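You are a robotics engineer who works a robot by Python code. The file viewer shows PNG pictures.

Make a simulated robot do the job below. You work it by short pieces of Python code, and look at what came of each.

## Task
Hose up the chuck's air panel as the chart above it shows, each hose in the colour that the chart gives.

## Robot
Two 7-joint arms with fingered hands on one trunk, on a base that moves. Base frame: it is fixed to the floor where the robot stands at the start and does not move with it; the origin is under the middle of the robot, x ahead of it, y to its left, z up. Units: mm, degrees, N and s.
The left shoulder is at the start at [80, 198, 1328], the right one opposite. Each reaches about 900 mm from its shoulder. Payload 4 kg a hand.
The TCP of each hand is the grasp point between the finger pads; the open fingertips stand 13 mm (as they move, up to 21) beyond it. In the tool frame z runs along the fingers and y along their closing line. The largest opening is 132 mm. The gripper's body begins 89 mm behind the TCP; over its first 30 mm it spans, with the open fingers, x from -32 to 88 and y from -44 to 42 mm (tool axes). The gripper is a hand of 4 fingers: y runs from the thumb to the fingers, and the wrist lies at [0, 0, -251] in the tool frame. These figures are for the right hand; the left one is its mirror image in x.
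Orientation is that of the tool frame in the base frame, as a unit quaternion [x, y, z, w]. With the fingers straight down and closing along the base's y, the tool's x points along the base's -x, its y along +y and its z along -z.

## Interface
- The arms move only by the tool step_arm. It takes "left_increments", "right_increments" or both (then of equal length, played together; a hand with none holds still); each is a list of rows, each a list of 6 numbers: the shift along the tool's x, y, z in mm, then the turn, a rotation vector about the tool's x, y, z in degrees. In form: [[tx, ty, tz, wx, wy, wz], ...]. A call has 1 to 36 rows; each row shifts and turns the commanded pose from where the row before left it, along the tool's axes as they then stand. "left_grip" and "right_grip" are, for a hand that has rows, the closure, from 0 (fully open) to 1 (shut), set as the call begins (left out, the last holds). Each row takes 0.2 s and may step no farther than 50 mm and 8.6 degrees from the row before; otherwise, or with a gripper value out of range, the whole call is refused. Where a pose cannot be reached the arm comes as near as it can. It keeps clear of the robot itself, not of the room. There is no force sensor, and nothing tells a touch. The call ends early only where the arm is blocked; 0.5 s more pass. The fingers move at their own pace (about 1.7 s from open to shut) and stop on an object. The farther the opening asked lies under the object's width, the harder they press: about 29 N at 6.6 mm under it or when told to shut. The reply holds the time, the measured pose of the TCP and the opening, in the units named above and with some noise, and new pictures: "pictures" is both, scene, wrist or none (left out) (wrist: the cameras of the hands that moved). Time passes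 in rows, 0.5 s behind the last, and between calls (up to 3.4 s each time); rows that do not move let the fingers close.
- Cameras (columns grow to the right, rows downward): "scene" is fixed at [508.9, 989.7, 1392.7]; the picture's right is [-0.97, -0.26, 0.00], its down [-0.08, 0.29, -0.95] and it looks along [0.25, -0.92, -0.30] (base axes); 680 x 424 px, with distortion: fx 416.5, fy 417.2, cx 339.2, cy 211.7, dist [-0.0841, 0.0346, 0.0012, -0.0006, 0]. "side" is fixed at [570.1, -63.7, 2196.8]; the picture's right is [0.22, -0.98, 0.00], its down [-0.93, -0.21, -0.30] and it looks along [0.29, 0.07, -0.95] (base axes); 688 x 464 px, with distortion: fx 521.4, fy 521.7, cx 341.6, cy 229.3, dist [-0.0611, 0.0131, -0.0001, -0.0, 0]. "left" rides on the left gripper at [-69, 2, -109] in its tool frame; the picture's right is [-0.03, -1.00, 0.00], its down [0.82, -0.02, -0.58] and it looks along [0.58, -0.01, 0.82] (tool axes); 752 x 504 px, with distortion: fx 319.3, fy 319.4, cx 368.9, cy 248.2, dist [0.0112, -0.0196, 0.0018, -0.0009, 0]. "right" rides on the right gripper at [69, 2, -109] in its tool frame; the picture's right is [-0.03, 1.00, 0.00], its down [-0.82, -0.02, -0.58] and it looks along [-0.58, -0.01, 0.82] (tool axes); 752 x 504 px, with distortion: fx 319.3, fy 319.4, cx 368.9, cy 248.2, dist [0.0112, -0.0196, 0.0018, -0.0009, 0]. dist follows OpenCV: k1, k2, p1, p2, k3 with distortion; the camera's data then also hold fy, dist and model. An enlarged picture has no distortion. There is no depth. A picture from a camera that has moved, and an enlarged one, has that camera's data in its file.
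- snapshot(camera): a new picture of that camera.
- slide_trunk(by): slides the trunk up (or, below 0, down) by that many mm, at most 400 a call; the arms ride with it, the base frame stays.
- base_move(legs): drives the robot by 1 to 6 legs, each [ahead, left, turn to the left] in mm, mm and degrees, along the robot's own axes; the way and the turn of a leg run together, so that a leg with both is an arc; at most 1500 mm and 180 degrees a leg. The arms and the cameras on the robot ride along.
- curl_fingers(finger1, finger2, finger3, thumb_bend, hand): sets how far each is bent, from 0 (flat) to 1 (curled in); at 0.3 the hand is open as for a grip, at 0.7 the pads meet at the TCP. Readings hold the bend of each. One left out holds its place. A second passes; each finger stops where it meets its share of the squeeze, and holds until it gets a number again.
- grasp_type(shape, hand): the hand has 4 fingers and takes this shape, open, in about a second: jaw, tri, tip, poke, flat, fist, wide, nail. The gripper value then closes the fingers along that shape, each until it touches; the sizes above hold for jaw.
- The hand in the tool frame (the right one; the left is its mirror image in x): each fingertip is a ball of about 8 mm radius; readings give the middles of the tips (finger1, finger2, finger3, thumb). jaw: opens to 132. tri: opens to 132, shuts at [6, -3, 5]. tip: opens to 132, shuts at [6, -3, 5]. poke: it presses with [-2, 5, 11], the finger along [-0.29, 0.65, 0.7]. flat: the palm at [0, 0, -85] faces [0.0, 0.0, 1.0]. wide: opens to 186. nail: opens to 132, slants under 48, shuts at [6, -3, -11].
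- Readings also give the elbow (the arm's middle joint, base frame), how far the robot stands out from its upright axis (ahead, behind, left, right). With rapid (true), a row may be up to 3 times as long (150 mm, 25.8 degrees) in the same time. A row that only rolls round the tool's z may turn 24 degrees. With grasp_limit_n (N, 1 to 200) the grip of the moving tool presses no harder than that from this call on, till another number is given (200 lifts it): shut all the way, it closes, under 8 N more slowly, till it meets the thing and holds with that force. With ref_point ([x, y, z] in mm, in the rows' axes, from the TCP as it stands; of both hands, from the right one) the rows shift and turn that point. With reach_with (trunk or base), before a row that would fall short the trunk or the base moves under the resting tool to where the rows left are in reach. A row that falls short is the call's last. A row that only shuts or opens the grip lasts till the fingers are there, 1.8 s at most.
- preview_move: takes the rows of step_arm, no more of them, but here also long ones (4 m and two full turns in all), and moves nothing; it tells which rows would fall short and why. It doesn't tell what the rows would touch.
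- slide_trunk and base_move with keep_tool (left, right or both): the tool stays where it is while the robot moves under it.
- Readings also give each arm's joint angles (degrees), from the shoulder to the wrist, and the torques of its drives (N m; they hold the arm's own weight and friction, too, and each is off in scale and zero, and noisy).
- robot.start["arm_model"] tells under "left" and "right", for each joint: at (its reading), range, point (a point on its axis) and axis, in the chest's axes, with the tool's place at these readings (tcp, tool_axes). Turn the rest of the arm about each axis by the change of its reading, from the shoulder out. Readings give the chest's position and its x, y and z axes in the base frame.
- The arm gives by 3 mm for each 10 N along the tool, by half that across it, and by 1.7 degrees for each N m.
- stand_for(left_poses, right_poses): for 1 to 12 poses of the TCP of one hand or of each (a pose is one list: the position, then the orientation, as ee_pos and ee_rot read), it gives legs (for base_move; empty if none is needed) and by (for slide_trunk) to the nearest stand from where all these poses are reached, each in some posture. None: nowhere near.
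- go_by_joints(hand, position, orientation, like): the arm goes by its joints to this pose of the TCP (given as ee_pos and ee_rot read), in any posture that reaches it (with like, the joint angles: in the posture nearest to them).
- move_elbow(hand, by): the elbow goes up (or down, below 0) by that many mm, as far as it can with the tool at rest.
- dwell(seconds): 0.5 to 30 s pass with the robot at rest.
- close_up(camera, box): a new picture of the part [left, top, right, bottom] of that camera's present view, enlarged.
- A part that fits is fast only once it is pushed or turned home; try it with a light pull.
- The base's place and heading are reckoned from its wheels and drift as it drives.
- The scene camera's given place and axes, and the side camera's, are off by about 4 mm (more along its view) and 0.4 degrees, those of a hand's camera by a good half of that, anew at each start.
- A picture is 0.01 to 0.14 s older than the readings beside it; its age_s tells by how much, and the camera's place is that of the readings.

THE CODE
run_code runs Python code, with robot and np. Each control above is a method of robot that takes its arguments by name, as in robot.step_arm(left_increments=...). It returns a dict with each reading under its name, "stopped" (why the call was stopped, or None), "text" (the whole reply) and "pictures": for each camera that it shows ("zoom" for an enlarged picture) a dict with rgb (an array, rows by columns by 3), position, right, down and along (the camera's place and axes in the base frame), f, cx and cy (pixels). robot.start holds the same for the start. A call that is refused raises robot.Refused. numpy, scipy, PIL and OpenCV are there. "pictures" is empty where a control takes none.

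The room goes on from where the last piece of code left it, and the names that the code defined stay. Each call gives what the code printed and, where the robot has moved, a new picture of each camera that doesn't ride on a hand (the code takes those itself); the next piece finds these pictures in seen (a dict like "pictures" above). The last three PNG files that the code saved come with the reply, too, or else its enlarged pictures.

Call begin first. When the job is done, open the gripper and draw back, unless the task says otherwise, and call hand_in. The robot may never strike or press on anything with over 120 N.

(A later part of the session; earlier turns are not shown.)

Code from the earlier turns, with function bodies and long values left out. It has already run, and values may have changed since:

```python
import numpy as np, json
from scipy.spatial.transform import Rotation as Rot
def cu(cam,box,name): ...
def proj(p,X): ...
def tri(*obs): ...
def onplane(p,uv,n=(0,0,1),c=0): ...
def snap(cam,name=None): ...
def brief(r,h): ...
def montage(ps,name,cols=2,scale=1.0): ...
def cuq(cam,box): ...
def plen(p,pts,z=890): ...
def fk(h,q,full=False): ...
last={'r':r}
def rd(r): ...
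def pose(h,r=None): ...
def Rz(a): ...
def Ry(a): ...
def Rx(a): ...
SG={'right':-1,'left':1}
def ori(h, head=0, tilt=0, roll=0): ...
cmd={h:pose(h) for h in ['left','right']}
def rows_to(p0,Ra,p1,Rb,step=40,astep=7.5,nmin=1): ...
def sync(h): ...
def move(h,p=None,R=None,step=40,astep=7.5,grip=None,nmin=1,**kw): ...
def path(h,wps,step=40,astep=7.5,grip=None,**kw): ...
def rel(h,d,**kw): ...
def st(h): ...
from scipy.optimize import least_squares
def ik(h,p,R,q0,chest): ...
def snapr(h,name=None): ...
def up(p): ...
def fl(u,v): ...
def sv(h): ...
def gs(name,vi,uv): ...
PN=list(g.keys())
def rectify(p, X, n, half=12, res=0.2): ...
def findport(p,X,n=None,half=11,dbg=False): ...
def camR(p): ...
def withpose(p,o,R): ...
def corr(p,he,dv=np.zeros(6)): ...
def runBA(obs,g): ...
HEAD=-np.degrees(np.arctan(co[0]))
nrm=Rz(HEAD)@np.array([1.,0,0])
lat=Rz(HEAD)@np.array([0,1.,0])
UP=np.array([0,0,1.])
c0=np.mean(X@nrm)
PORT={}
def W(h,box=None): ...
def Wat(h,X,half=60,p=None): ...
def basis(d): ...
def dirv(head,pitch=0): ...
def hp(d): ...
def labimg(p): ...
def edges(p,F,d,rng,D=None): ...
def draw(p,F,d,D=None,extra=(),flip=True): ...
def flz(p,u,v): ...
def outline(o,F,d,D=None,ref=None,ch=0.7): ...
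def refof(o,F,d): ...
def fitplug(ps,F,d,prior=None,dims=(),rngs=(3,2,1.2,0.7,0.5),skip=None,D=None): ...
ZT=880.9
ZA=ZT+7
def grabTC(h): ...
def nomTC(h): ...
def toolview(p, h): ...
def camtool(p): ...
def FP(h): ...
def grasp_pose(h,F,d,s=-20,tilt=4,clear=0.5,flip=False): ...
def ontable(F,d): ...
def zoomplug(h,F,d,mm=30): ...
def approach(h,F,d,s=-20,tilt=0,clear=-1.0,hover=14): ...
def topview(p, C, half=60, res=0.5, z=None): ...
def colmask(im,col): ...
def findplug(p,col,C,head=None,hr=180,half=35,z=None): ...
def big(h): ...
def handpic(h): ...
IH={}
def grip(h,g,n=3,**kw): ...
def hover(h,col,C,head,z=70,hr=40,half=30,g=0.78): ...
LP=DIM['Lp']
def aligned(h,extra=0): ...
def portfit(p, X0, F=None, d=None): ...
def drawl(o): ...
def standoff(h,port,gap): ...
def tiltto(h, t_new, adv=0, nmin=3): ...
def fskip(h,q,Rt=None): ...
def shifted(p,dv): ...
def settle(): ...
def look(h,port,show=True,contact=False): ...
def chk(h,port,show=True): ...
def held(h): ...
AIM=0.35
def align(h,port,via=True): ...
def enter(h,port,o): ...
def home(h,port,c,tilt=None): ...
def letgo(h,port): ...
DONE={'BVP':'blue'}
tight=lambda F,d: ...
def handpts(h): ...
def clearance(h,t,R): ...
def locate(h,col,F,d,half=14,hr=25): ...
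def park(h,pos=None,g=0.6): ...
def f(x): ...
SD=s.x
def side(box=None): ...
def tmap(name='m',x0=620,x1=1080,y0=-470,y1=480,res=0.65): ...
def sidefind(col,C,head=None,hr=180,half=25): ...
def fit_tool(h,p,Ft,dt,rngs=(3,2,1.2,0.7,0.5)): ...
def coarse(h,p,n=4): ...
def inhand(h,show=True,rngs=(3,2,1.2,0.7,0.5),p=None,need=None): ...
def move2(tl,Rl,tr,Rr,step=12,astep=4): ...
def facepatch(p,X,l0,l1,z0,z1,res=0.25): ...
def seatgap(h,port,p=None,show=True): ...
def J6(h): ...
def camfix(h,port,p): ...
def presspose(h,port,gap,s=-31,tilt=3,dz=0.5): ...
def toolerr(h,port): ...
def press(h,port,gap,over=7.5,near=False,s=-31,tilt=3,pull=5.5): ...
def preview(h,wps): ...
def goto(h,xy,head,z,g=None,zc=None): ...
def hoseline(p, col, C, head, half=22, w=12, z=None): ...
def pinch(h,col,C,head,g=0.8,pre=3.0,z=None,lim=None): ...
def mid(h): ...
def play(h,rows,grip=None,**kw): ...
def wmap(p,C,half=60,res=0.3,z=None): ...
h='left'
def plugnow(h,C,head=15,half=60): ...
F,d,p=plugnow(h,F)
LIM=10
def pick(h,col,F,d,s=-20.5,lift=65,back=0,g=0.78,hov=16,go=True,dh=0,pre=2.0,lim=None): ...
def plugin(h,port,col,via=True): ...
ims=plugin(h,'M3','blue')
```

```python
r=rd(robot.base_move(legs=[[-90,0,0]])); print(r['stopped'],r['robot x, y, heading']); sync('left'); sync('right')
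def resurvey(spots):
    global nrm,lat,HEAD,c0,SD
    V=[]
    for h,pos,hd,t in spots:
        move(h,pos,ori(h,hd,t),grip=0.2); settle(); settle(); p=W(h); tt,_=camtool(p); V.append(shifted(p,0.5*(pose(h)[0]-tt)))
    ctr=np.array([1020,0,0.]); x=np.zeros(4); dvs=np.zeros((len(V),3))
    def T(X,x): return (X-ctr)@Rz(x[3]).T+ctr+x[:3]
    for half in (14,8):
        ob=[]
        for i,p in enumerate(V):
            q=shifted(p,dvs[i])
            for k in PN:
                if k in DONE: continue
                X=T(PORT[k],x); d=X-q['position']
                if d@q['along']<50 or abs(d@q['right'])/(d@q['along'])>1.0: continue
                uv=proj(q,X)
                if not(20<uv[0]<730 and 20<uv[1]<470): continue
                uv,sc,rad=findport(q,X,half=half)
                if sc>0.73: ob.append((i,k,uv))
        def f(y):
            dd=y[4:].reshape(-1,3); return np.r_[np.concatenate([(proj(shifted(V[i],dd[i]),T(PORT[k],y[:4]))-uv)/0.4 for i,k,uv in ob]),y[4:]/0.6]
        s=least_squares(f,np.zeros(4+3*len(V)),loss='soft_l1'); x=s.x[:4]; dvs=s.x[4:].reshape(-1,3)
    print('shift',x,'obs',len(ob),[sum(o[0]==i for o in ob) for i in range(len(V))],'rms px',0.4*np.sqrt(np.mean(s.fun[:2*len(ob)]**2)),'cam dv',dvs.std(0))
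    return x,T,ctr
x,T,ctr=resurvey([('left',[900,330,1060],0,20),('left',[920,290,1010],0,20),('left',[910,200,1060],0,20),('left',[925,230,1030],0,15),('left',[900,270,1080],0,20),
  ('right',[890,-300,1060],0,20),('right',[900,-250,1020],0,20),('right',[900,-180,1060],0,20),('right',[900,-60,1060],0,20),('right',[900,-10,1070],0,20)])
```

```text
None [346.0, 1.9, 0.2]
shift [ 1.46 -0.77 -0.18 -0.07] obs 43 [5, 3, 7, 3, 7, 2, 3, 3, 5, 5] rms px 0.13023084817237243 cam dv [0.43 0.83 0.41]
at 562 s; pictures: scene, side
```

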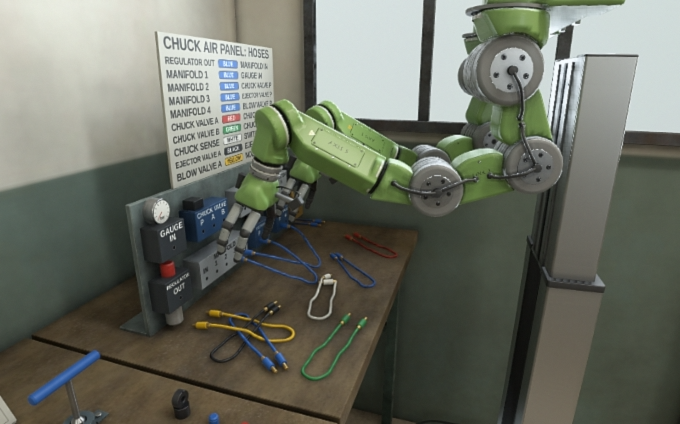

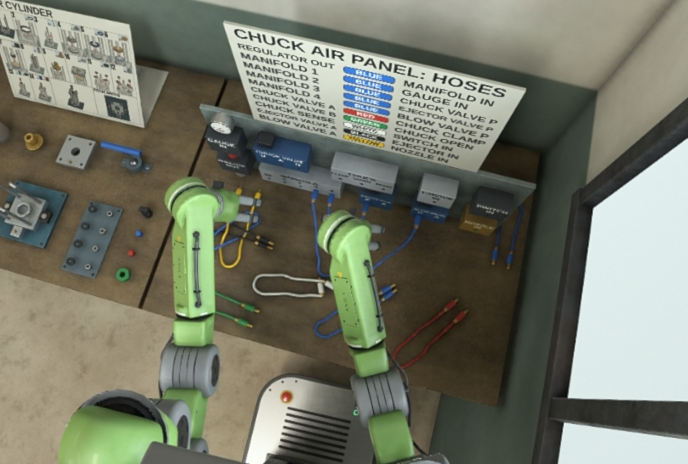

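```python
def applyshift(x,T):
    global nrm,lat,HEAD,c0,SD
    x=x.copy(); x[2]=0
    for k in PN: PORT[k]=T(PORT[k],x)
    HEAD+=x[3]; nrm=Rz(HEAD)@np.array([1.,0,0]); lat=Rz(HEAD)@np.array([0,1.,0]); c0=PORT['M4']@nrm
    o=np.array([570.1,-63.7,2196.8])+SD[:3]; SD[:3]+=T(o,x)-o; SD[5]+=x[3]
applyshift(x,T)
SHAPE={'left':'jaw','right':'jaw'}
def shape(h,s,g):
    if SHAPE[h]!=s: rd(robot.grasp_type(shape=s,hand=h)); SHAPE[h]=s
    return grip(h,g,8,grasp_limit_n=200)
def park(h,pos=None,g=0.6):
    pos=np.array(pos if pos is not None else ([800,430,1040] if h=='left' else [800,-340,1040]),float); p0=cmd[h][0]
    p1=p0-nrm*max(0,p0@nrm-(c0-90))
    return path(h,[(p1,None,20),(np.r_[p1[:2],max(p1[2],990)],None),(pos,ori(h,0,0))],grip=g if SHAPE[h]=='jaw' else None)
def nailpinch(h,C,head,zc=985,lim=6,z=None,g=0.85,both=False):
    R=ori(h,head,0); xy=np.array(C,float)-(0 if both else 18*dirv(head)[:2]); p0=cmd[h][0]; zc=max(zc,min(p0[2],1010))
    path(h,[(np.r_[p0[:2],max(zc,p0[2])],None),(np.r_[xy,zc],R)]); shape(h,'nail',g)
    zb=ZT-3.3 if z is None else z-11
    move(h,np.r_[xy,zb+18],step=20); settle(); p=W(h); tt,_=camtool(p); e=cmd[h][0]-0.5*(tt+pose(h)[0])
    path(h,[(np.r_[xy,zb+18]+e,None),(np.r_[xy,zb]+e,None,5)]); ims=[mid(h)]
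    r=grip(h,1.0,6,grasp_limit_n=lim); r=rel(h,[0,0,16],step=8); ims.append(mid(h)); t=np.array(r[h+'_fingertips']); print(' pinch gaps front %.1f rear %.1f'%(t[1,1]-t[2,1],t[0,1]-t[3,1]))
    return ims
park('right'); h='left'; move(h,[850,280,1010],ori(h,30))
ims=nailpinch(h,[797.5,288],90); montage(ims,'a',scale=0.6)
r=rel(h,[-10,0,60],step=8); cu('scene',[180,250,340,390],'b');
```

```text
pinch gaps front 17.9 rear 11.2
at 584 s; pictures: scene, side, a.png, b.png
```

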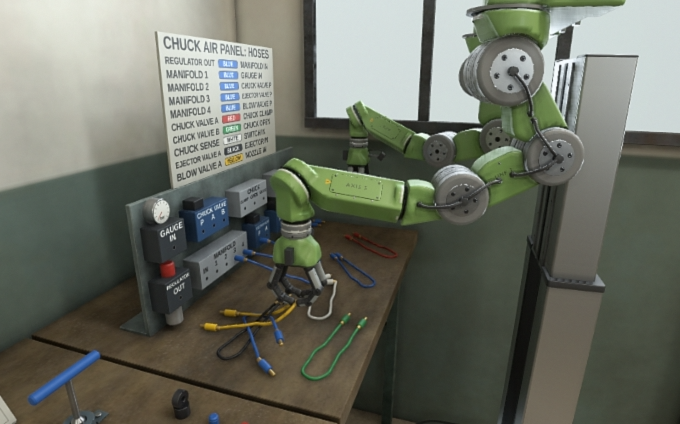

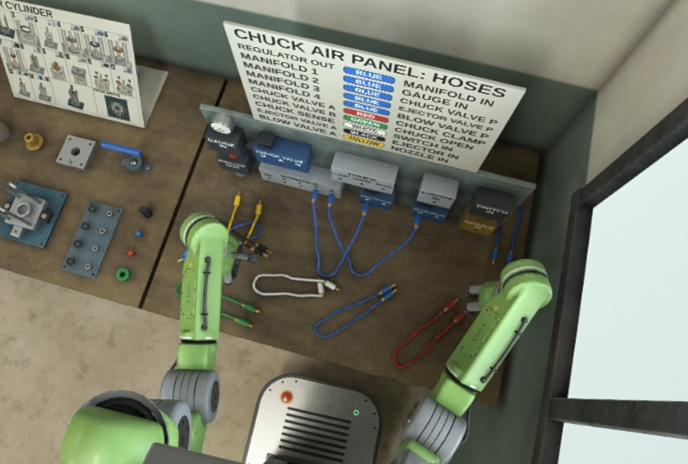

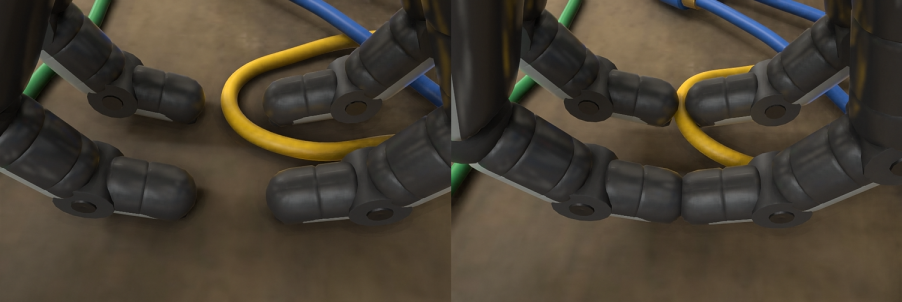

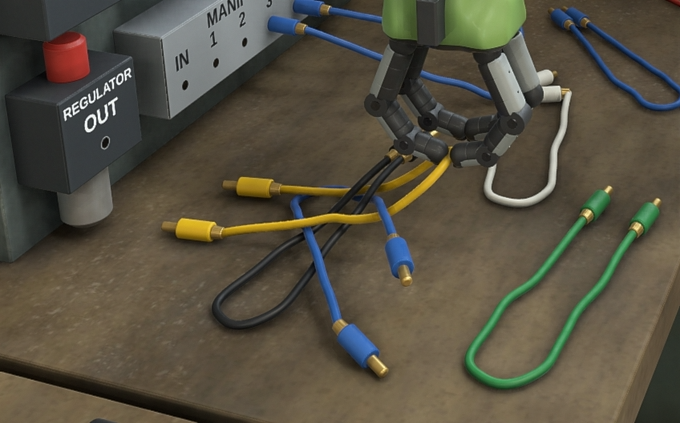

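```python
r=move(h,[825,265,1040],step=8); a=cuq('scene',[180,230,340,390])
r=move(h,[850,265,1100],step=8); b=cuq('scene',[180,230,340,390]); st(h); print(r['left_fingertips'])
montage([a,b],'a',scale=0.8)
```

```text
left pos [ 855.3  264.8 1097.3] err [ 5.3 -0.2 -2.7] rot err [0.32 0.16 0.  ] w 0.0 q [8.7, -12.2, 95.6, 31.0, 63.4, -152.2, 54.6] elbow [564.2, 217.2, 1257.6]
[[-18.0, 5.1, -8.6], [18.0, 8.0, -10.4], [18.1, -8.4, -9.9], [-18.4, -6.1, -9.7]]
at 589 s; pictures: scene, side, a.png
```

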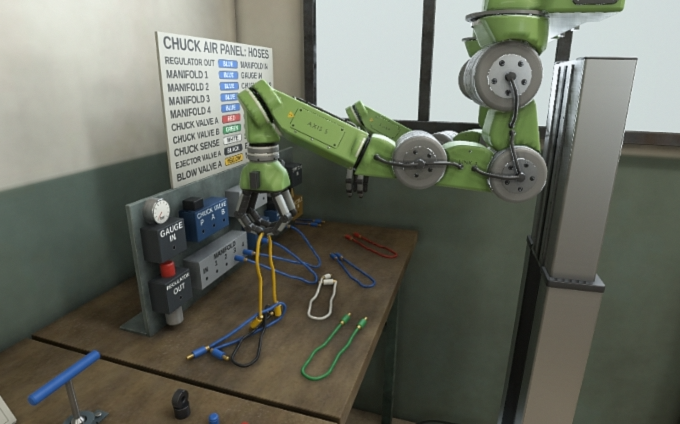

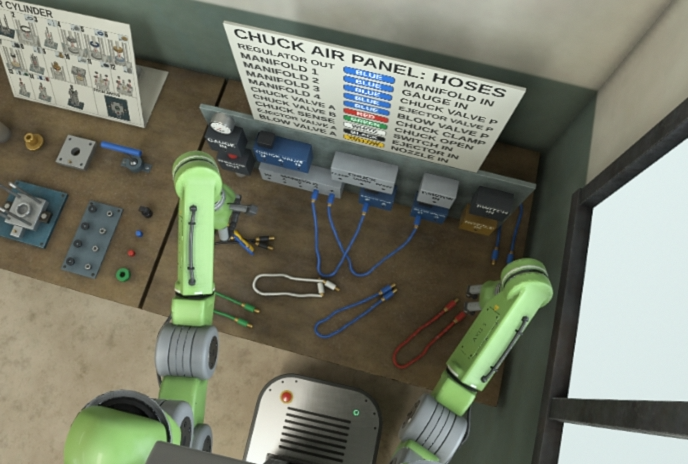

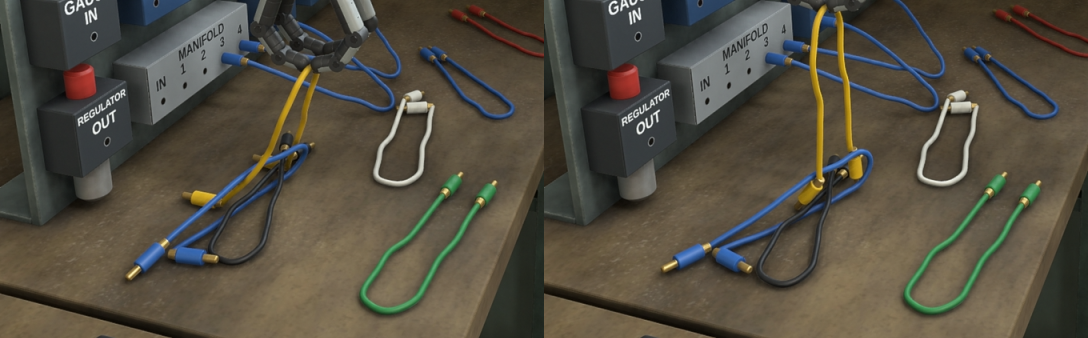

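```python
Rt_=Ry(-40)@ori(h,90); print(Rt_[:,2])
wps=[([855,265,1130],Ry(-20)@ori(h,90)),([855,265,1175],Rt_)]; preview(h,wps)
r=path(h,[w+(8,) for w in wps],astep=3); st(h); print(r['left_fingertips']); cu('scene',[180,190,340,390],'b');
```

```text
[ 0.64  0.   -0.77]
every row is in reach
left fingertips at the last pose, as now bent (base frame): [[858.0, 246.0, 1183.0], [859.0, 282.0, 1186.0], [846.0, 282.0, 1175.0], [849.0, 246.0, 1177.0]]
left pos [ 858.8  264.1 1173.2] err [ 3.8 -0.9 -1.8] rot err [ 0.06  0.16 -0.15] w 0.0 q [13.8, -37.1, 82.0, 92.6, 51.0, -122.1, 32.5] elbow [469.4, 207.5, 1167.5]
[[-18.0, 5.1, -8.6], [18.0, 8.0, -10.4], [18.1, -8.4, -9.9], [-18.4, -6.1, -9.7]]
at 594 s; pictures: scene, side, b.png
```

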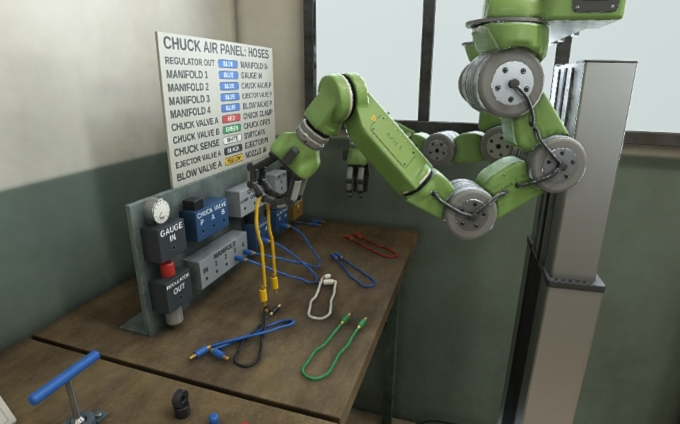

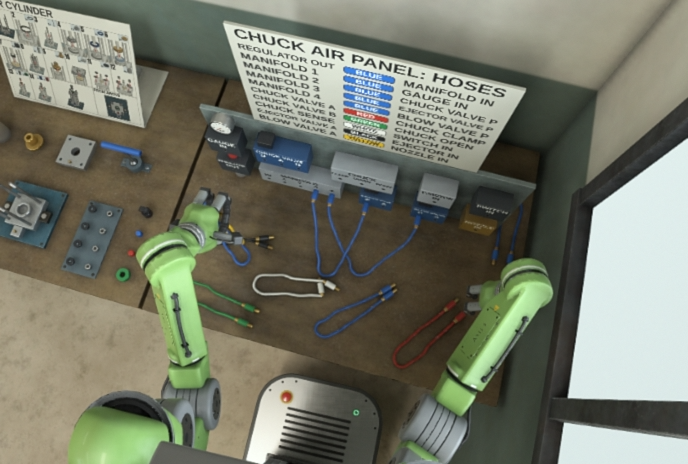

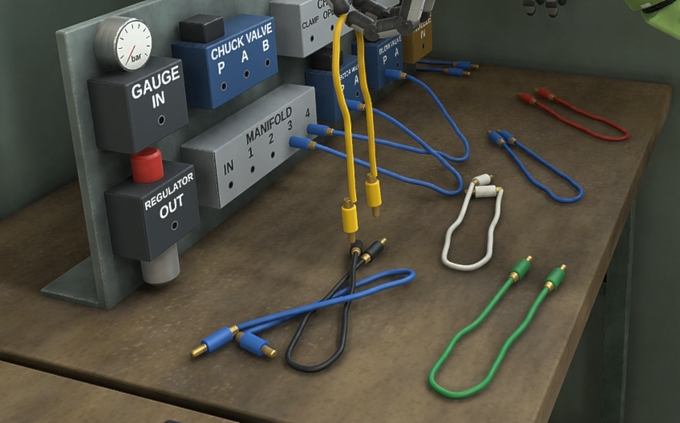

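```python
move('right',[720,-350,1000],ori('right',0,0))
def layplan(h,Ptip,legs,Rhang,Rflat,L=226,zend=None):
    # Ptip: where the plug tips land; legs: heading from the bend toward the plugs
    u=dirv(legs); out=[]; from scipy.spatial.transform import Slerp
    sl=Slerp([0,1],Rot.from_matrix([Rhang,Rflat])); FN=np.array([18.*SG[h],0,-10])
    for k,(back,z) in enumerate([(0,L+25),(8,L-3),(45,L-22),(100,L-50),(160,125),(200,70),(L-3,22)]):
        R=sl(min(1,k/5)).as_matrix(); c=np.r_[Ptip,ZT]-back*u+z*UP; out.append((c-R@FN,R))
    return out
Rh=Rz(-45)@Rt_; plan=layplan(h,[940,-255],-42,Rh,ori(h,48))
wps=[(np.r_[870,0,1185],Rz(-30)@Rt_),(plan[0][0]+[0,0,40],Rh)]
preview(h,wps+plan)
r=path(h,[w+(15,) for w in wps],astep=3); r=rd(robot.dwell(seconds=2)); st(h); cu('scene',[230,130,400,290],'b');
```

```text
NOTE ["stopped in row 3 (right hand): the arm was blocked (arm near the robot's body); the commanded pose is now the measured one"]
Traceback (most recent call last):
  File "code74", line 1, in <module>
    move('right',[720,-350,1000],ori('right',0,0))
    ~~~~^^^^^^^^^^^^^^^^^^^^^^^^^^^^^^^^^^^^^^^^^^
  File "code6", line 45, in move
    return play(h,rows_to(p0,Ra,p1,Rb,step,astep,nmin),grip,**kw)
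  File "code52", line 9, in play
    sync(h); raise RuntimeError('move ended early: %s'%r['stopped'])
             ^^^^^^^^^^^^^^^^^^^^^^^^^^^^^^^^^^^^^^^^^^^^^^^^^^^^^^^
RuntimeError: move ended early: stopped in row 3 (right hand): the arm was blocked (arm near the robot's body); the commanded pose is now the measured one
at 599 s; pictures: scene, side
```

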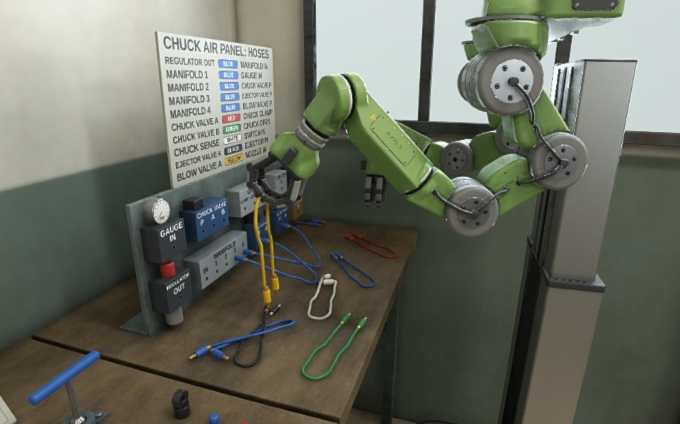

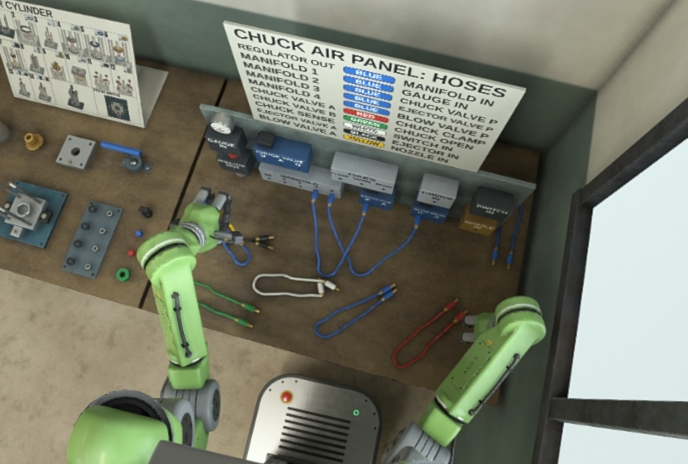

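```python
st('right'); move('right',[775,-350,1000],ori('right',0,0)); st('right')
from scipy.spatial.transform import Slerp
def layplan(h,Ptip,legs,Rhang,Rflat,L=226):
    u=dirv(legs); out=[]; sl=Slerp([0,1],Rot.from_matrix([Rhang,Rflat])); FN=np.array([18.*SG[h],0,-10])
    for k,(back,z) in enumerate([(0,L+25),(8,L-3),(45,L-22),(100,L-50),(160,125),(200,70),(L-3,22)]):
        R=sl(min(1,k/5)).as_matrix(); c=np.r_[Ptip,ZT]-back*u+z*UP; out.append((c-R@FN,R))
    return out
Rh=Rz(-45)@Rt_; plan=layplan(h,[940,-250],-42,Rh,ori(h,48))
wps=[(np.r_[870,0,1185],Rz(-30)@Rt_),(plan[0][0]+[0,0,40],Rh)]
preview(h,wps+plan)
r=path(h,[w+(15,) for w in wps],astep=3); r=rd(robot.dwell(seconds=2)); st(h); cu('scene',[230,130,400,290],'b');
```

```text
right pos [ 742.7 -352.5 1006.8] err [0. 0. 0.] rot err [0. 0. 0.] w 52.4 q [26.7, -39.9, 91.1, 58.3, 125.6, 140.8, 8.8] elbow [472.5, -216.9, 1189.5]
right pos [ 774.1 -347.8 1003.2] err [-0.9  2.2  3.2] rot err [ 0.11 -0.11  0.23] w 52.4 q [24.0, -30.9, 86.2, 53.5, 126.5, 139.6, 12.4] elbow [498.5, -223.8, 1189.8]
every row is in reach
left fingertips at the last pose, as now bent (base frame): [[757.0, -131.0, 900.0], [783.0, -107.0, 901.0], [770.0, -95.0, 901.0], [749.0, -124.0, 901.0]]
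NOTE ["stopped in row 3 (left hand): the arm was blocked (arm near the robot's body); the commanded pose is now the measured one"]
Traceback (most recent call last):
  File "code75", line 11, in <module>
    r=path(h,[w+(15,) for w in wps],astep=3); r=rd(robot.dwell(seconds=2)); st(h); cu('scene',[230,130,400,290],'b');
  File "code6", line 51, in path
    cmd[h]=(p0,Ra); return play(h,rows,grip,**kw)
                           ~~~~^^^^^^^^^^^^^^^^^^
  File "code52", line 9, in play
    sync(h); raise RuntimeError('move ended early: %s'%r['stopped'])
             ^^^^^^^^^^^^^^^^^^^^^^^^^^^^^^^^^^^^^^^^^^^^^^^^^^^^^^^
RuntimeError: move ended early: stopped in row 3 (left hand): the arm was blocked (arm near the robot's body); the commanded pose is now the measured one
at 604 s; pictures: scene, side
```

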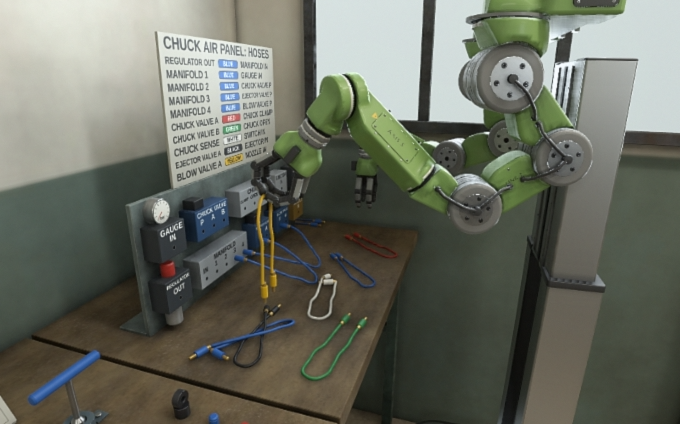

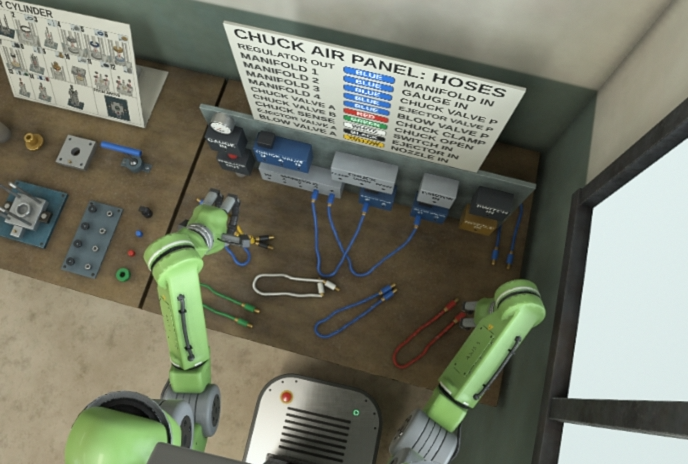

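```python
st(h)
r=move(h,[900,230,1180],Rt_,step=12); st(h)
wps=[(np.r_[900,120,1185],Rz(-8)@Rt_),(np.r_[900,-20,1185],Rz(-25)@Rt_),(plan[0][0]+[0,0,40],Rh)]
r=path(h,[w+(15,) for w in wps],astep=3); r=rd(robot.dwell(seconds=2)); st(h); cu('scene',[230,130,400,290],'b');
```

```text
left pos [ 861.7  244.8 1171.8] err [0. 0. 0.] rot err [0. 0. 0.] w 0.0 q [11.1, -40.1, 83.7, 91.6, 48.6, -118.7, 30.6] elbow [463.5, 203.9, 1177.5]
left pos [ 900.3  229.7 1181.8] err [ 0.3 -0.3  1.8] rot err [-0.26  0.05 -0.01] w 0.0 q [6.1, -32.5, 84.4, 82.3, 42.6, -115.7, 34.3] elbow [491.6, 203.7, 1187.7]
left pos [ 931.1 -264.9 1164. ] err [-0.72  2.37 -0.24] rot err [-0.02 -0.08  0.23] w 0.0 q [-42.3, 20.2, 58.0, 39.2, 29.1, -92.2, 25.0] elbow [598.8, 40.6, 1247.8]
at 618 s; pictures: scene, side, b.png
```

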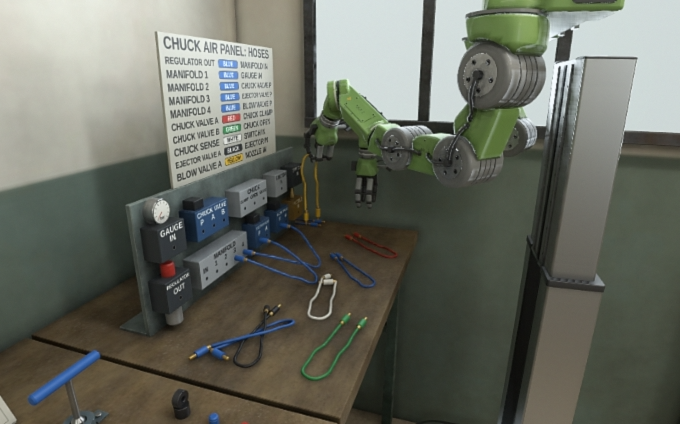

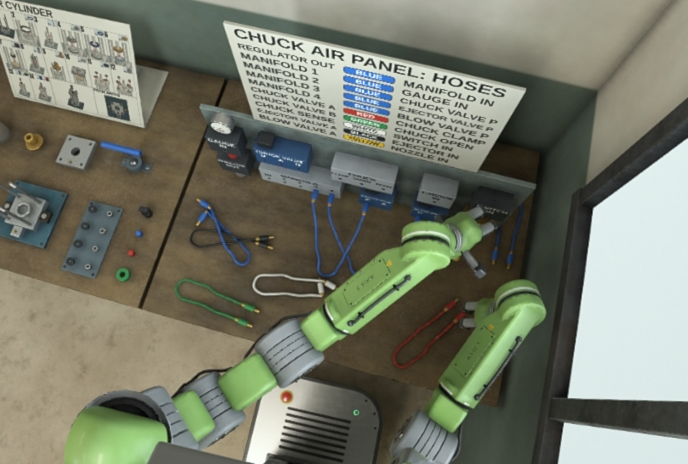

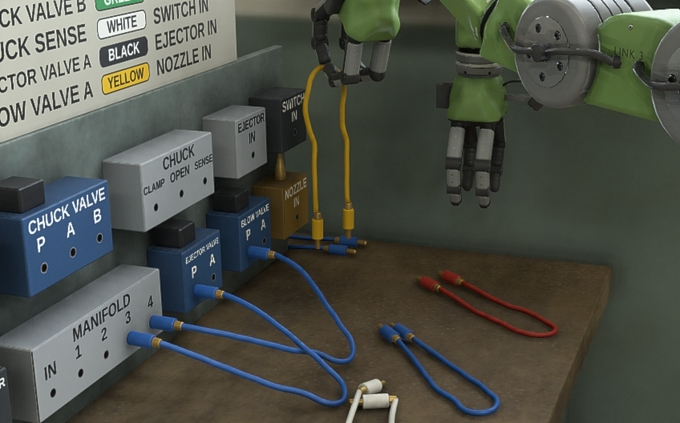

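```python
r=path(h,[w+(8,) for w in plan],astep=3); r=grip(h,0.7,5,grasp_limit_n=200); r=rel(h,[0,0,70],step=12)
move(h,[800,100,1000],ori(h,0)); shape(h,'jaw',0.6); park(h); park('right'); tmap(res=0.8)
```

```text
at 647 s; pictures: scene, side, m.png
```

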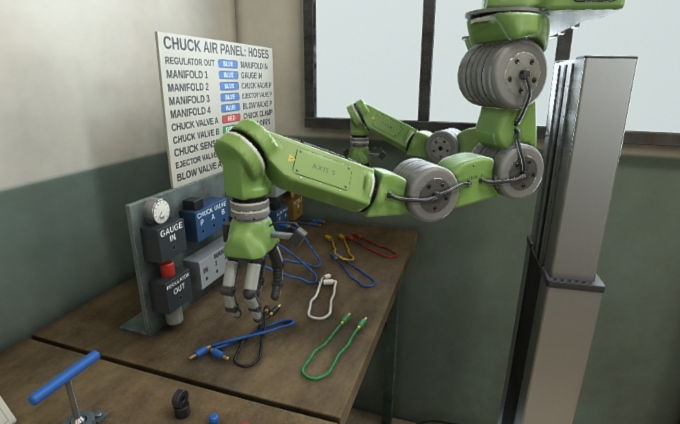

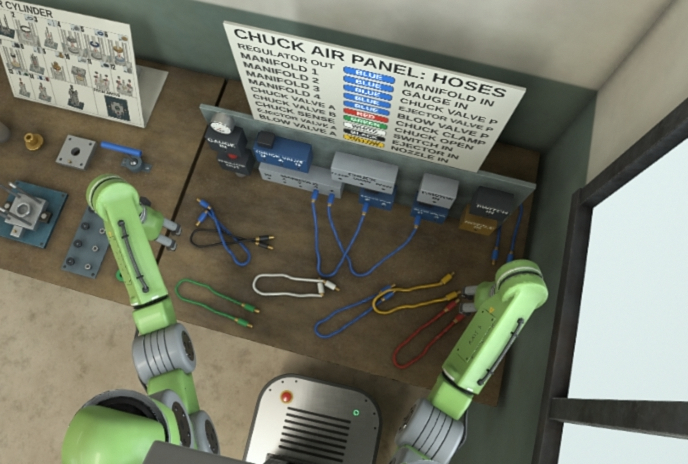

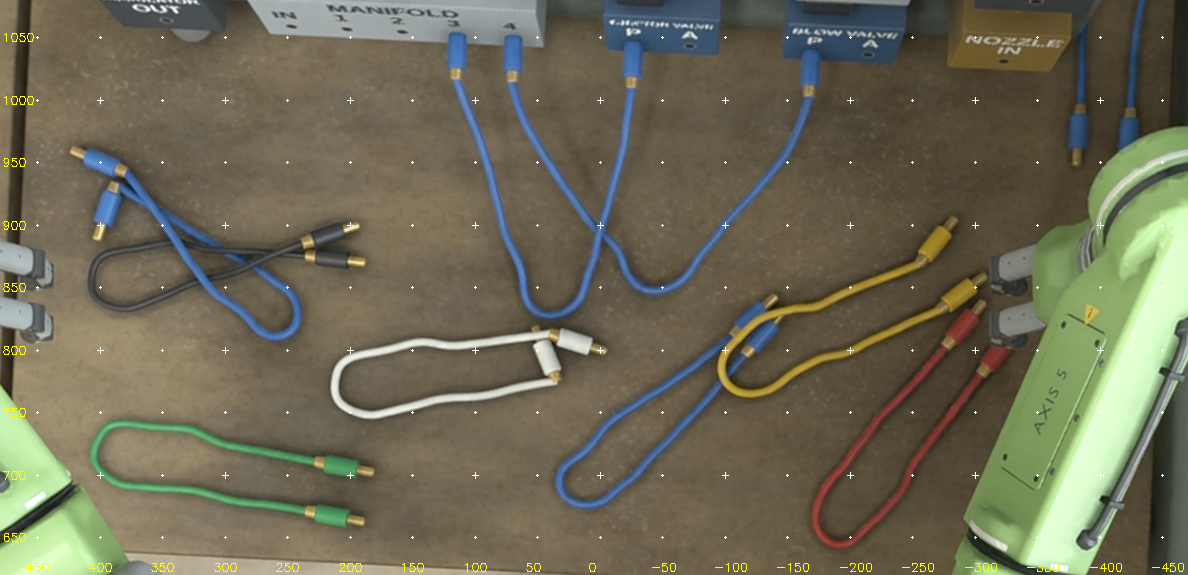

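```python
h='right'; F,d=sidefind('yellow',[885,-268],-40,30,12)
move(h,[850,-250,990],ori(h,-50),grip=0.76)
ims=pick(h,'yellow',F,d,dh=-12,g=0.76,lift=100)
r=move(h,[890,-215,1000],ori(h,0),step=10,astep=3); inhand(h)
t,R=standoff(h,'BVA',40); r=move(h,t,R,step=10); inhand(h)
montage(ims,'a',cols=2,scale=0.6); cu('scene',[250,170,420,290],'b');
```

```text
side [ 894.75 -275.5   887.9 ] -38.2 score 1.63 1.0
 plug [ 895.34 -274.54  887.24] [-38.13  -0.27] inl 0.94
 in tool [39.06 -1.06  7.91] yaw,pitch [-0.54 -0.27] inl 0.77
 in tool [39.26 -1.71 11.61] yaw,pitch [-1.87 -4.18] inl 0.69
 tips [  9.9   7.1   9.4   5.1 -13.    5.   -9.    6.6]
 in tool [39.3  -1.67 11.75] yaw,pitch [-1.91 -4.23] inl 0.75
 in tool [38.98 -1.68 11.51] yaw,pitch [-1.9  -4.48] inl 0.75
at 665 s; pictures: scene, side, a.png, b.png
```

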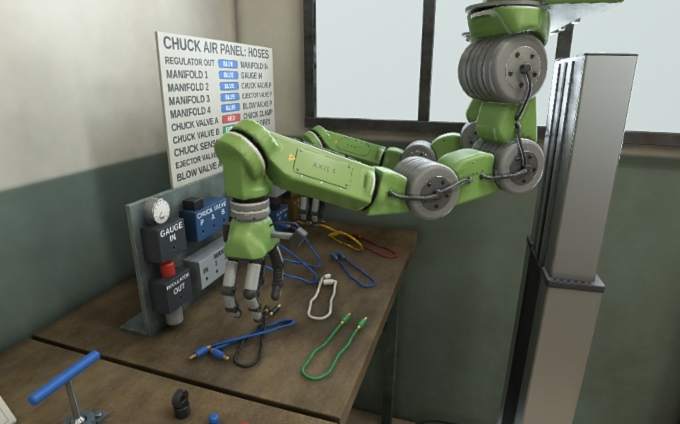

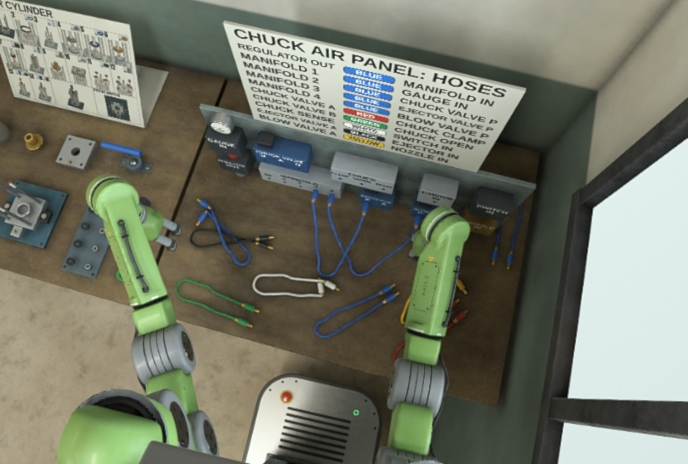

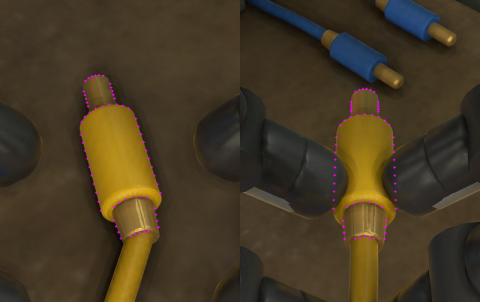

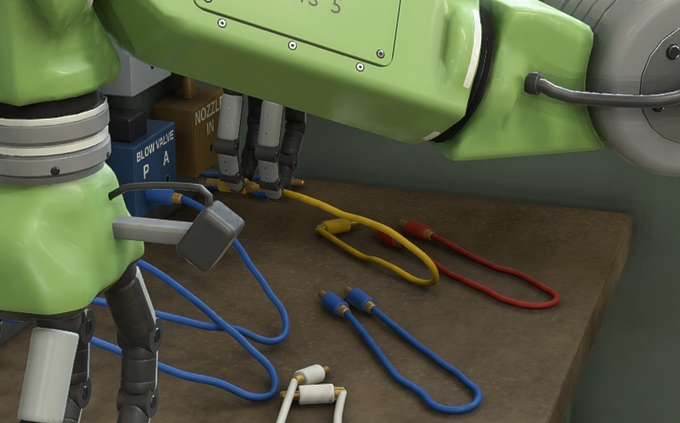

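```python
ims=plugin(h,'BVA','yellow'); montage(ims,'a',cols=len(ims),scale=0.6); park(h); tmap(x0=640,y0=-450,y1=0,res=0.7)
```

```text
in tool [38.84 -1.68 11.37] yaw,pitch [-1.94 -4.59] inl 0.75
 look gap 12.8 lat -2.16 up -3.81 | yaw 0.1 pitch 0.1 | rim 41 sc 0.87 inl 0.73 [38.97 -1.7  11.52]
 look gap 8.1 lat -0.41 up -0.53 | yaw 0.2 pitch -0.0 | rim 38 sc 0.86 inl 0.75 [38.85 -1.68 11.42]
 look gap 5.8 lat -0.17 up -0.76 | yaw 0.1 pitch 0.2 | rim 31 sc 0.83 inl 0.75 [38.97 -1.69 11.53]
 chk gap 10.3 (10.2) lat -1.2 up -1.1 | pitch 0.5 give 1.4 J6 -0.84 inl 0.61
 look gap -0.8 lat -1.98 up -3.22 | yaw 0.2 pitch 0.6 | rim 11 sc 0.18 inl 0.61 [38.29 -1.64 10.85]
 chk gap 10.2 (11.6) lat -0.5 up 0.6 | pitch 1.6 give 1.0 J6 -1.01 inl 0.58
numpy/_core/fromnumeric.py:3860: RuntimeWarning: Mean of empty slice.
  return _methods._mean(a, axis=axis, dtype=dtype,
numpy/_core/_methods.py:144: RuntimeWarning: invalid value encountered in divide
  ret = ret.dtype.type(ret / rcount)
 look gap -0.8 lat 0.03 up -2.18 | yaw 0.8 pitch 1.6 | rim 0 sc 0.20 inl 0.58 [38.17 -1.32 10.32]
 chk gap 9.8 (10.3) lat 0.6 up 0.5 | pitch 5.3 give 0.4 J6 -1.15 inl 0.58
 chk gap 7.0 (9.5) lat -0.3 up 2.2 | pitch 5.3 give 4.1 J6 -2.20 inl 0.48
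 BVA seat gap 7.83 lat 0.26 | match 0.76 inl 0.67
Traceback (most recent call last):
  File "code79", line 1, in <module>
    ims=plugin(h,'BVA','yellow'); montage(ims,'a',cols=len(ims),scale=0.6); park(h); tmap(x0=640,y0=-450,y1=0,res=0.7)
  File "code68", line 8, in plugin
    if gap>7: montage(ims+[im],'a',cols=4,scale=0.7); raise RuntimeError('not far enough in')
                                                      ^^^^^^^^^^^^^^^^^^^^^^^^^^^^^^^^^^^^^^^
RuntimeError: not far enough in
at 680 s; pictures: scene, side, a.png
```

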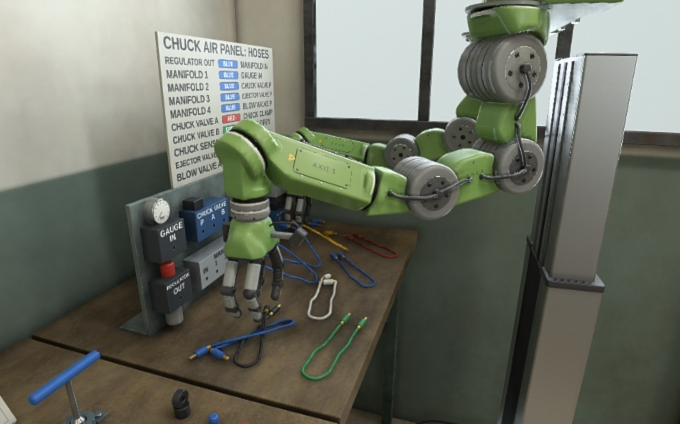

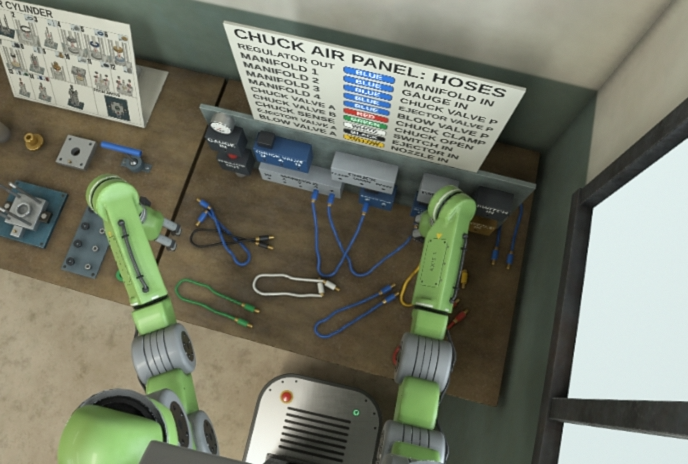

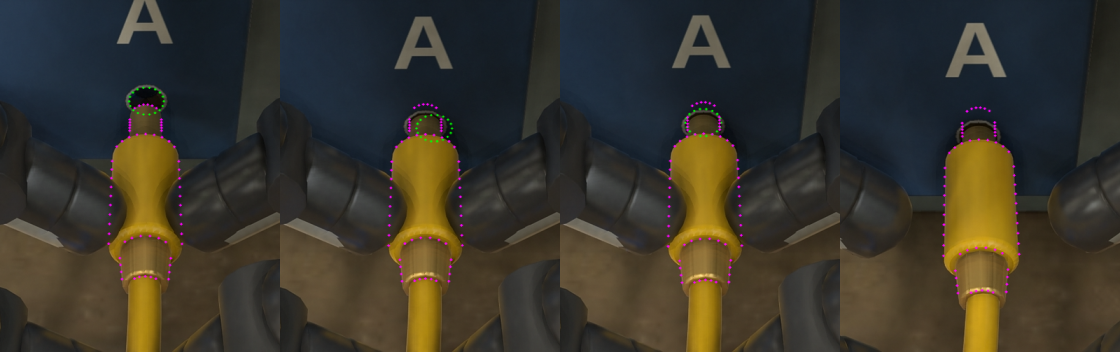

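```python
def enter(h,port,o):
    ims=[drawl(o)]; p1=cmd[h][0]+0.6*o['el']*lat+0.6*(o['ez']+AIM)*UP
    r=path(h,[(p1+(o['gap']-1.5)*nrm,None,2),(p1+(o['gap']+6.5)*nrm,None,2)]); settle()
    for k in range(5):
        c=chk(h,port)
        if 0.5*(c['gap']+c['gap2'])<10.8: return True,c,ims
        q,m=camfix(h,port,c['p']); F=c['F']+q['position']-c['p']['position']; tip=F+LP*c['d']; v=tip-q['position']
        tip=q['position']+v*(c0+0.8-q['position']@nrm)/(v@nrm); e=PORT[port]-tip; e=np.array([e@lat,e[2]]); print(' caught; offset',e,'match %.2f'%m); ims.append(drawl(c))
        e=e/max(np.linalg.norm(e),1e-6)*np.clip(np.linalg.norm(e)*1.1,0.6,1.5)
        p1=cmd[h][0]+e[0]*lat+e[1]*UP
        r=path(h,[(cmd[h][0]-7*nrm,None,3),(p1-7*nrm,None,3),(p1,None,2)]); settle()
    return False,c,ims
def finish(h,port,col,gap):
    g_,ims2=press(h,port,max(gap-0.5,0),near=True)
    if g_>1.05: g_,ims2=press(h,port,g_-0.5,over=9.5)
    if g_<=1.05: DONE[port]=(col,round(float(g_),2))
    else: print('NOT HOME')
    return ims2[-1]
def plugin(h,port,col,via=True):
    o=align(h,port,via); ok,c,ims=enter(h,port,o)
    if not ok: montage(ims,'a',cols=4,scale=0.7); raise RuntimeError('did not enter')
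    t0=hp(cmd[h][1]@np.array([SG[h],0,0]))[1]; low=(PORT[port][2]<1000 and port!='M3') or port=='GAUGE'
    tiltto(h,max(t0,4.5) if low else t0,c['gap']-c['give']-1.0,nmin=5); settle(); c=chk(h,port)
    rel(h,-max(0,c['give']-0.5)*nrm,nmin=2); grip(h,0.81,4,grasp_limit_n=200)
    gap,im=seatgap(h,port,handpic(h))
    if gap>9: montage(ims+[im],'a',cols=4,scale=0.7); raise RuntimeError('not far enough in')
    return ims+[finish(h,port,col,gap)]
im=finish(h,'BVA','yellow',7.6); montage([im],'a',cols=1,scale=0.6); park(h,[830,-60,1040]); tmap(x0=640,y0=-450,y1=-100,res=0.7)
```

```text
right pos [ 955.9 -200.8  960.8] err [-15.79   5.09   3.05] rot err [ 0.32  0.7  -0.19] w 0.0 q [0.7, 17.2, 42.2, 38.7, 140.3, 118.2, 52.5] elbow [643.1, -198.2, 1200.4]
Traceback (most recent call last):
  File "code46", line 8, in press
    r=rel(h,4*nrm,nmin=3); log.append(J6(h)); g1,im=seatgap(h,port,handpic(h),False); gs.append(g1)
  File "code6", line 52, in rel
    def rel(h,d,**kw): return move(h,cmd[h][0]+np.array(d,float),**kw)
                              ~~~~^^^^^^^^^^^^^^^^^^^^^^^^^^^^^^^^^^^^
  File "code6", line 45, in move
    return play(h,rows_to(p0,Ra,p1,Rb,step,astep,nmin),grip,**kw)
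  File "code52", line 12, in play
    st(h); sync(h); raise RuntimeError('pose not reached')
                    ^^^^^^^^^^^^^^^^^^^^^^^^^^^^^^^^^^^^^^
RuntimeError: pose not reached
at 687 s; pictures: scene, side, 896_zoom.png, 900_zoom.png, 902_zoom.png
```

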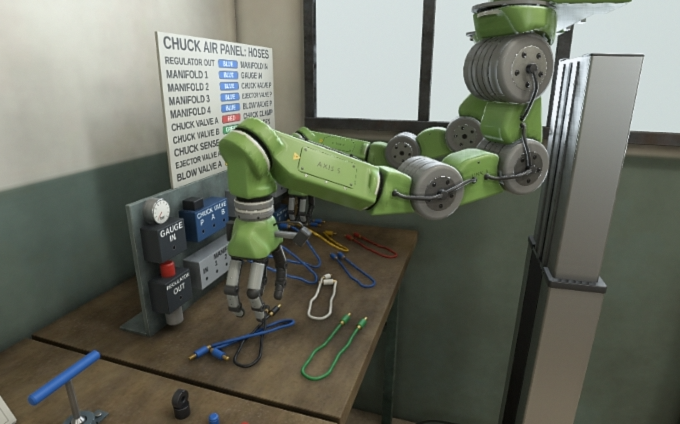

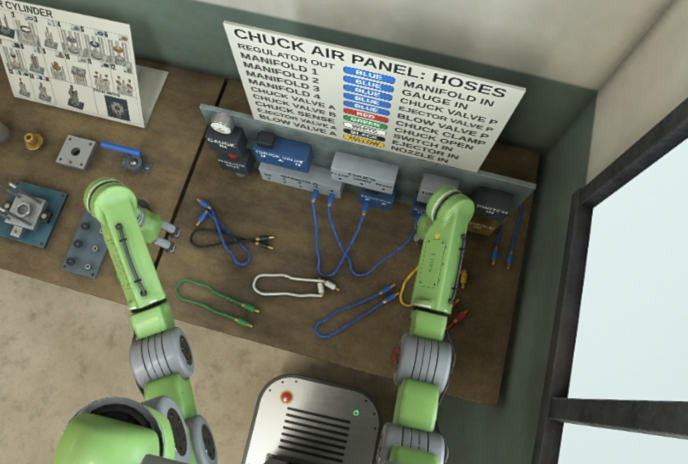

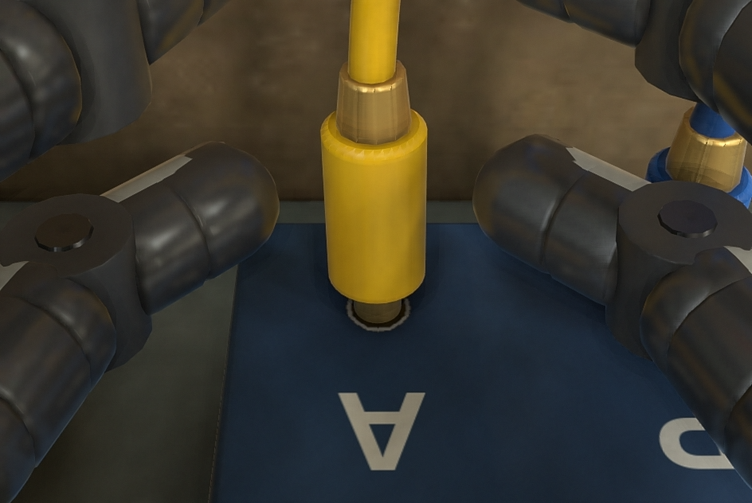

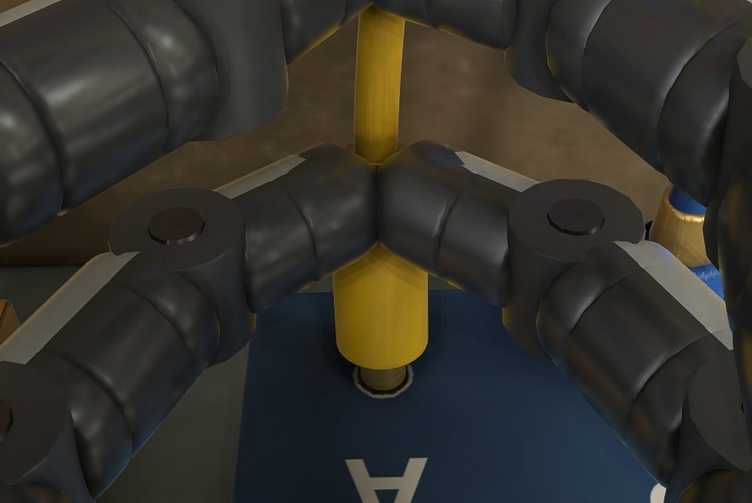

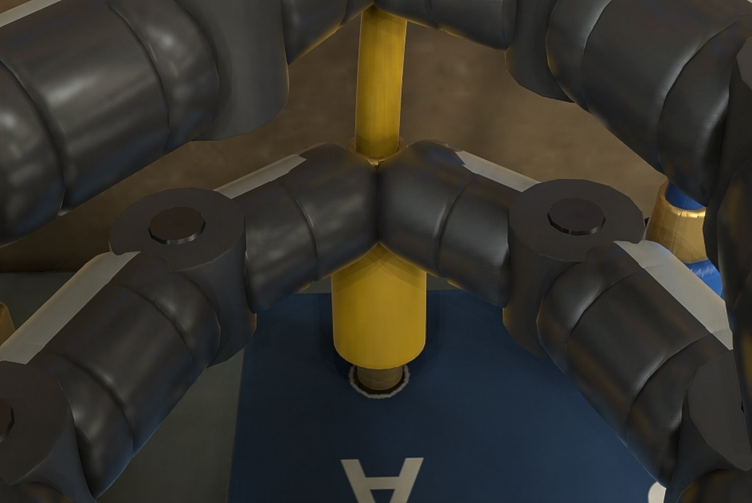

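```python
print(last['r']['right_joint torques'])
cmd[h]=(np.array([971.7,-205.9,957.75]),ori(h,HEAD,3))
r=rel(h,-15.5*nrm,step=4); st(h); r=grip(h,0.80,4); st(h)
p,m=camfix(h,'BVA',handpic(h)); X=PORT['BVA']
pr=lambda F,d:[(F+4*d-X)@lat/0.4,(F+8*d-X)[2]/0.3]
F,d,info=fitplug([p],X-7*nrm,nrm,pr,skip=fskip(h,None)); print(m,(X-F)@nrm,hp(d)[0]-HEAD,hp(d)[1],info['inl']); tt,Rt=camtool(p); print('ferrule in tool',Rt.T@(F-31*d-tt))
montage([draw(p,F,d)[:,176:576],cuq('scene',[250,190,345,250])],'a',scale=0.7)
```

```text
[0.74, 28.37, 18.37, 12.74, -0.16, -5.71, 0.0]
right pos [ 956.1 -200.7  960.2] err [-0.12  4.45  2.45] rot err [ 0.07 -0.1   0.15] w 0.0 q [0.7, 13.5, 45.0, 41.4, 139.6, 119.3, 51.6] elbow [631.4, -200.0, 1196.4]
right pos [ 954.8 -201.8  961.4] err [-1.42  3.35  3.65] rot err [ 0.18 -0.22  0.15] w 25.1 q [0.7, 13.3, 45.0, 41.7, 139.6, 119.1, 51.7] elbow [631.9, -202.6, 1194.8]
0.5776877 6.410221871461173 -0.6841249281549859 4.121008366437696 0.75
ferrule in tool [-20.13   0.92  10.49]
at 693 s; pictures: scene, side, a.png
```

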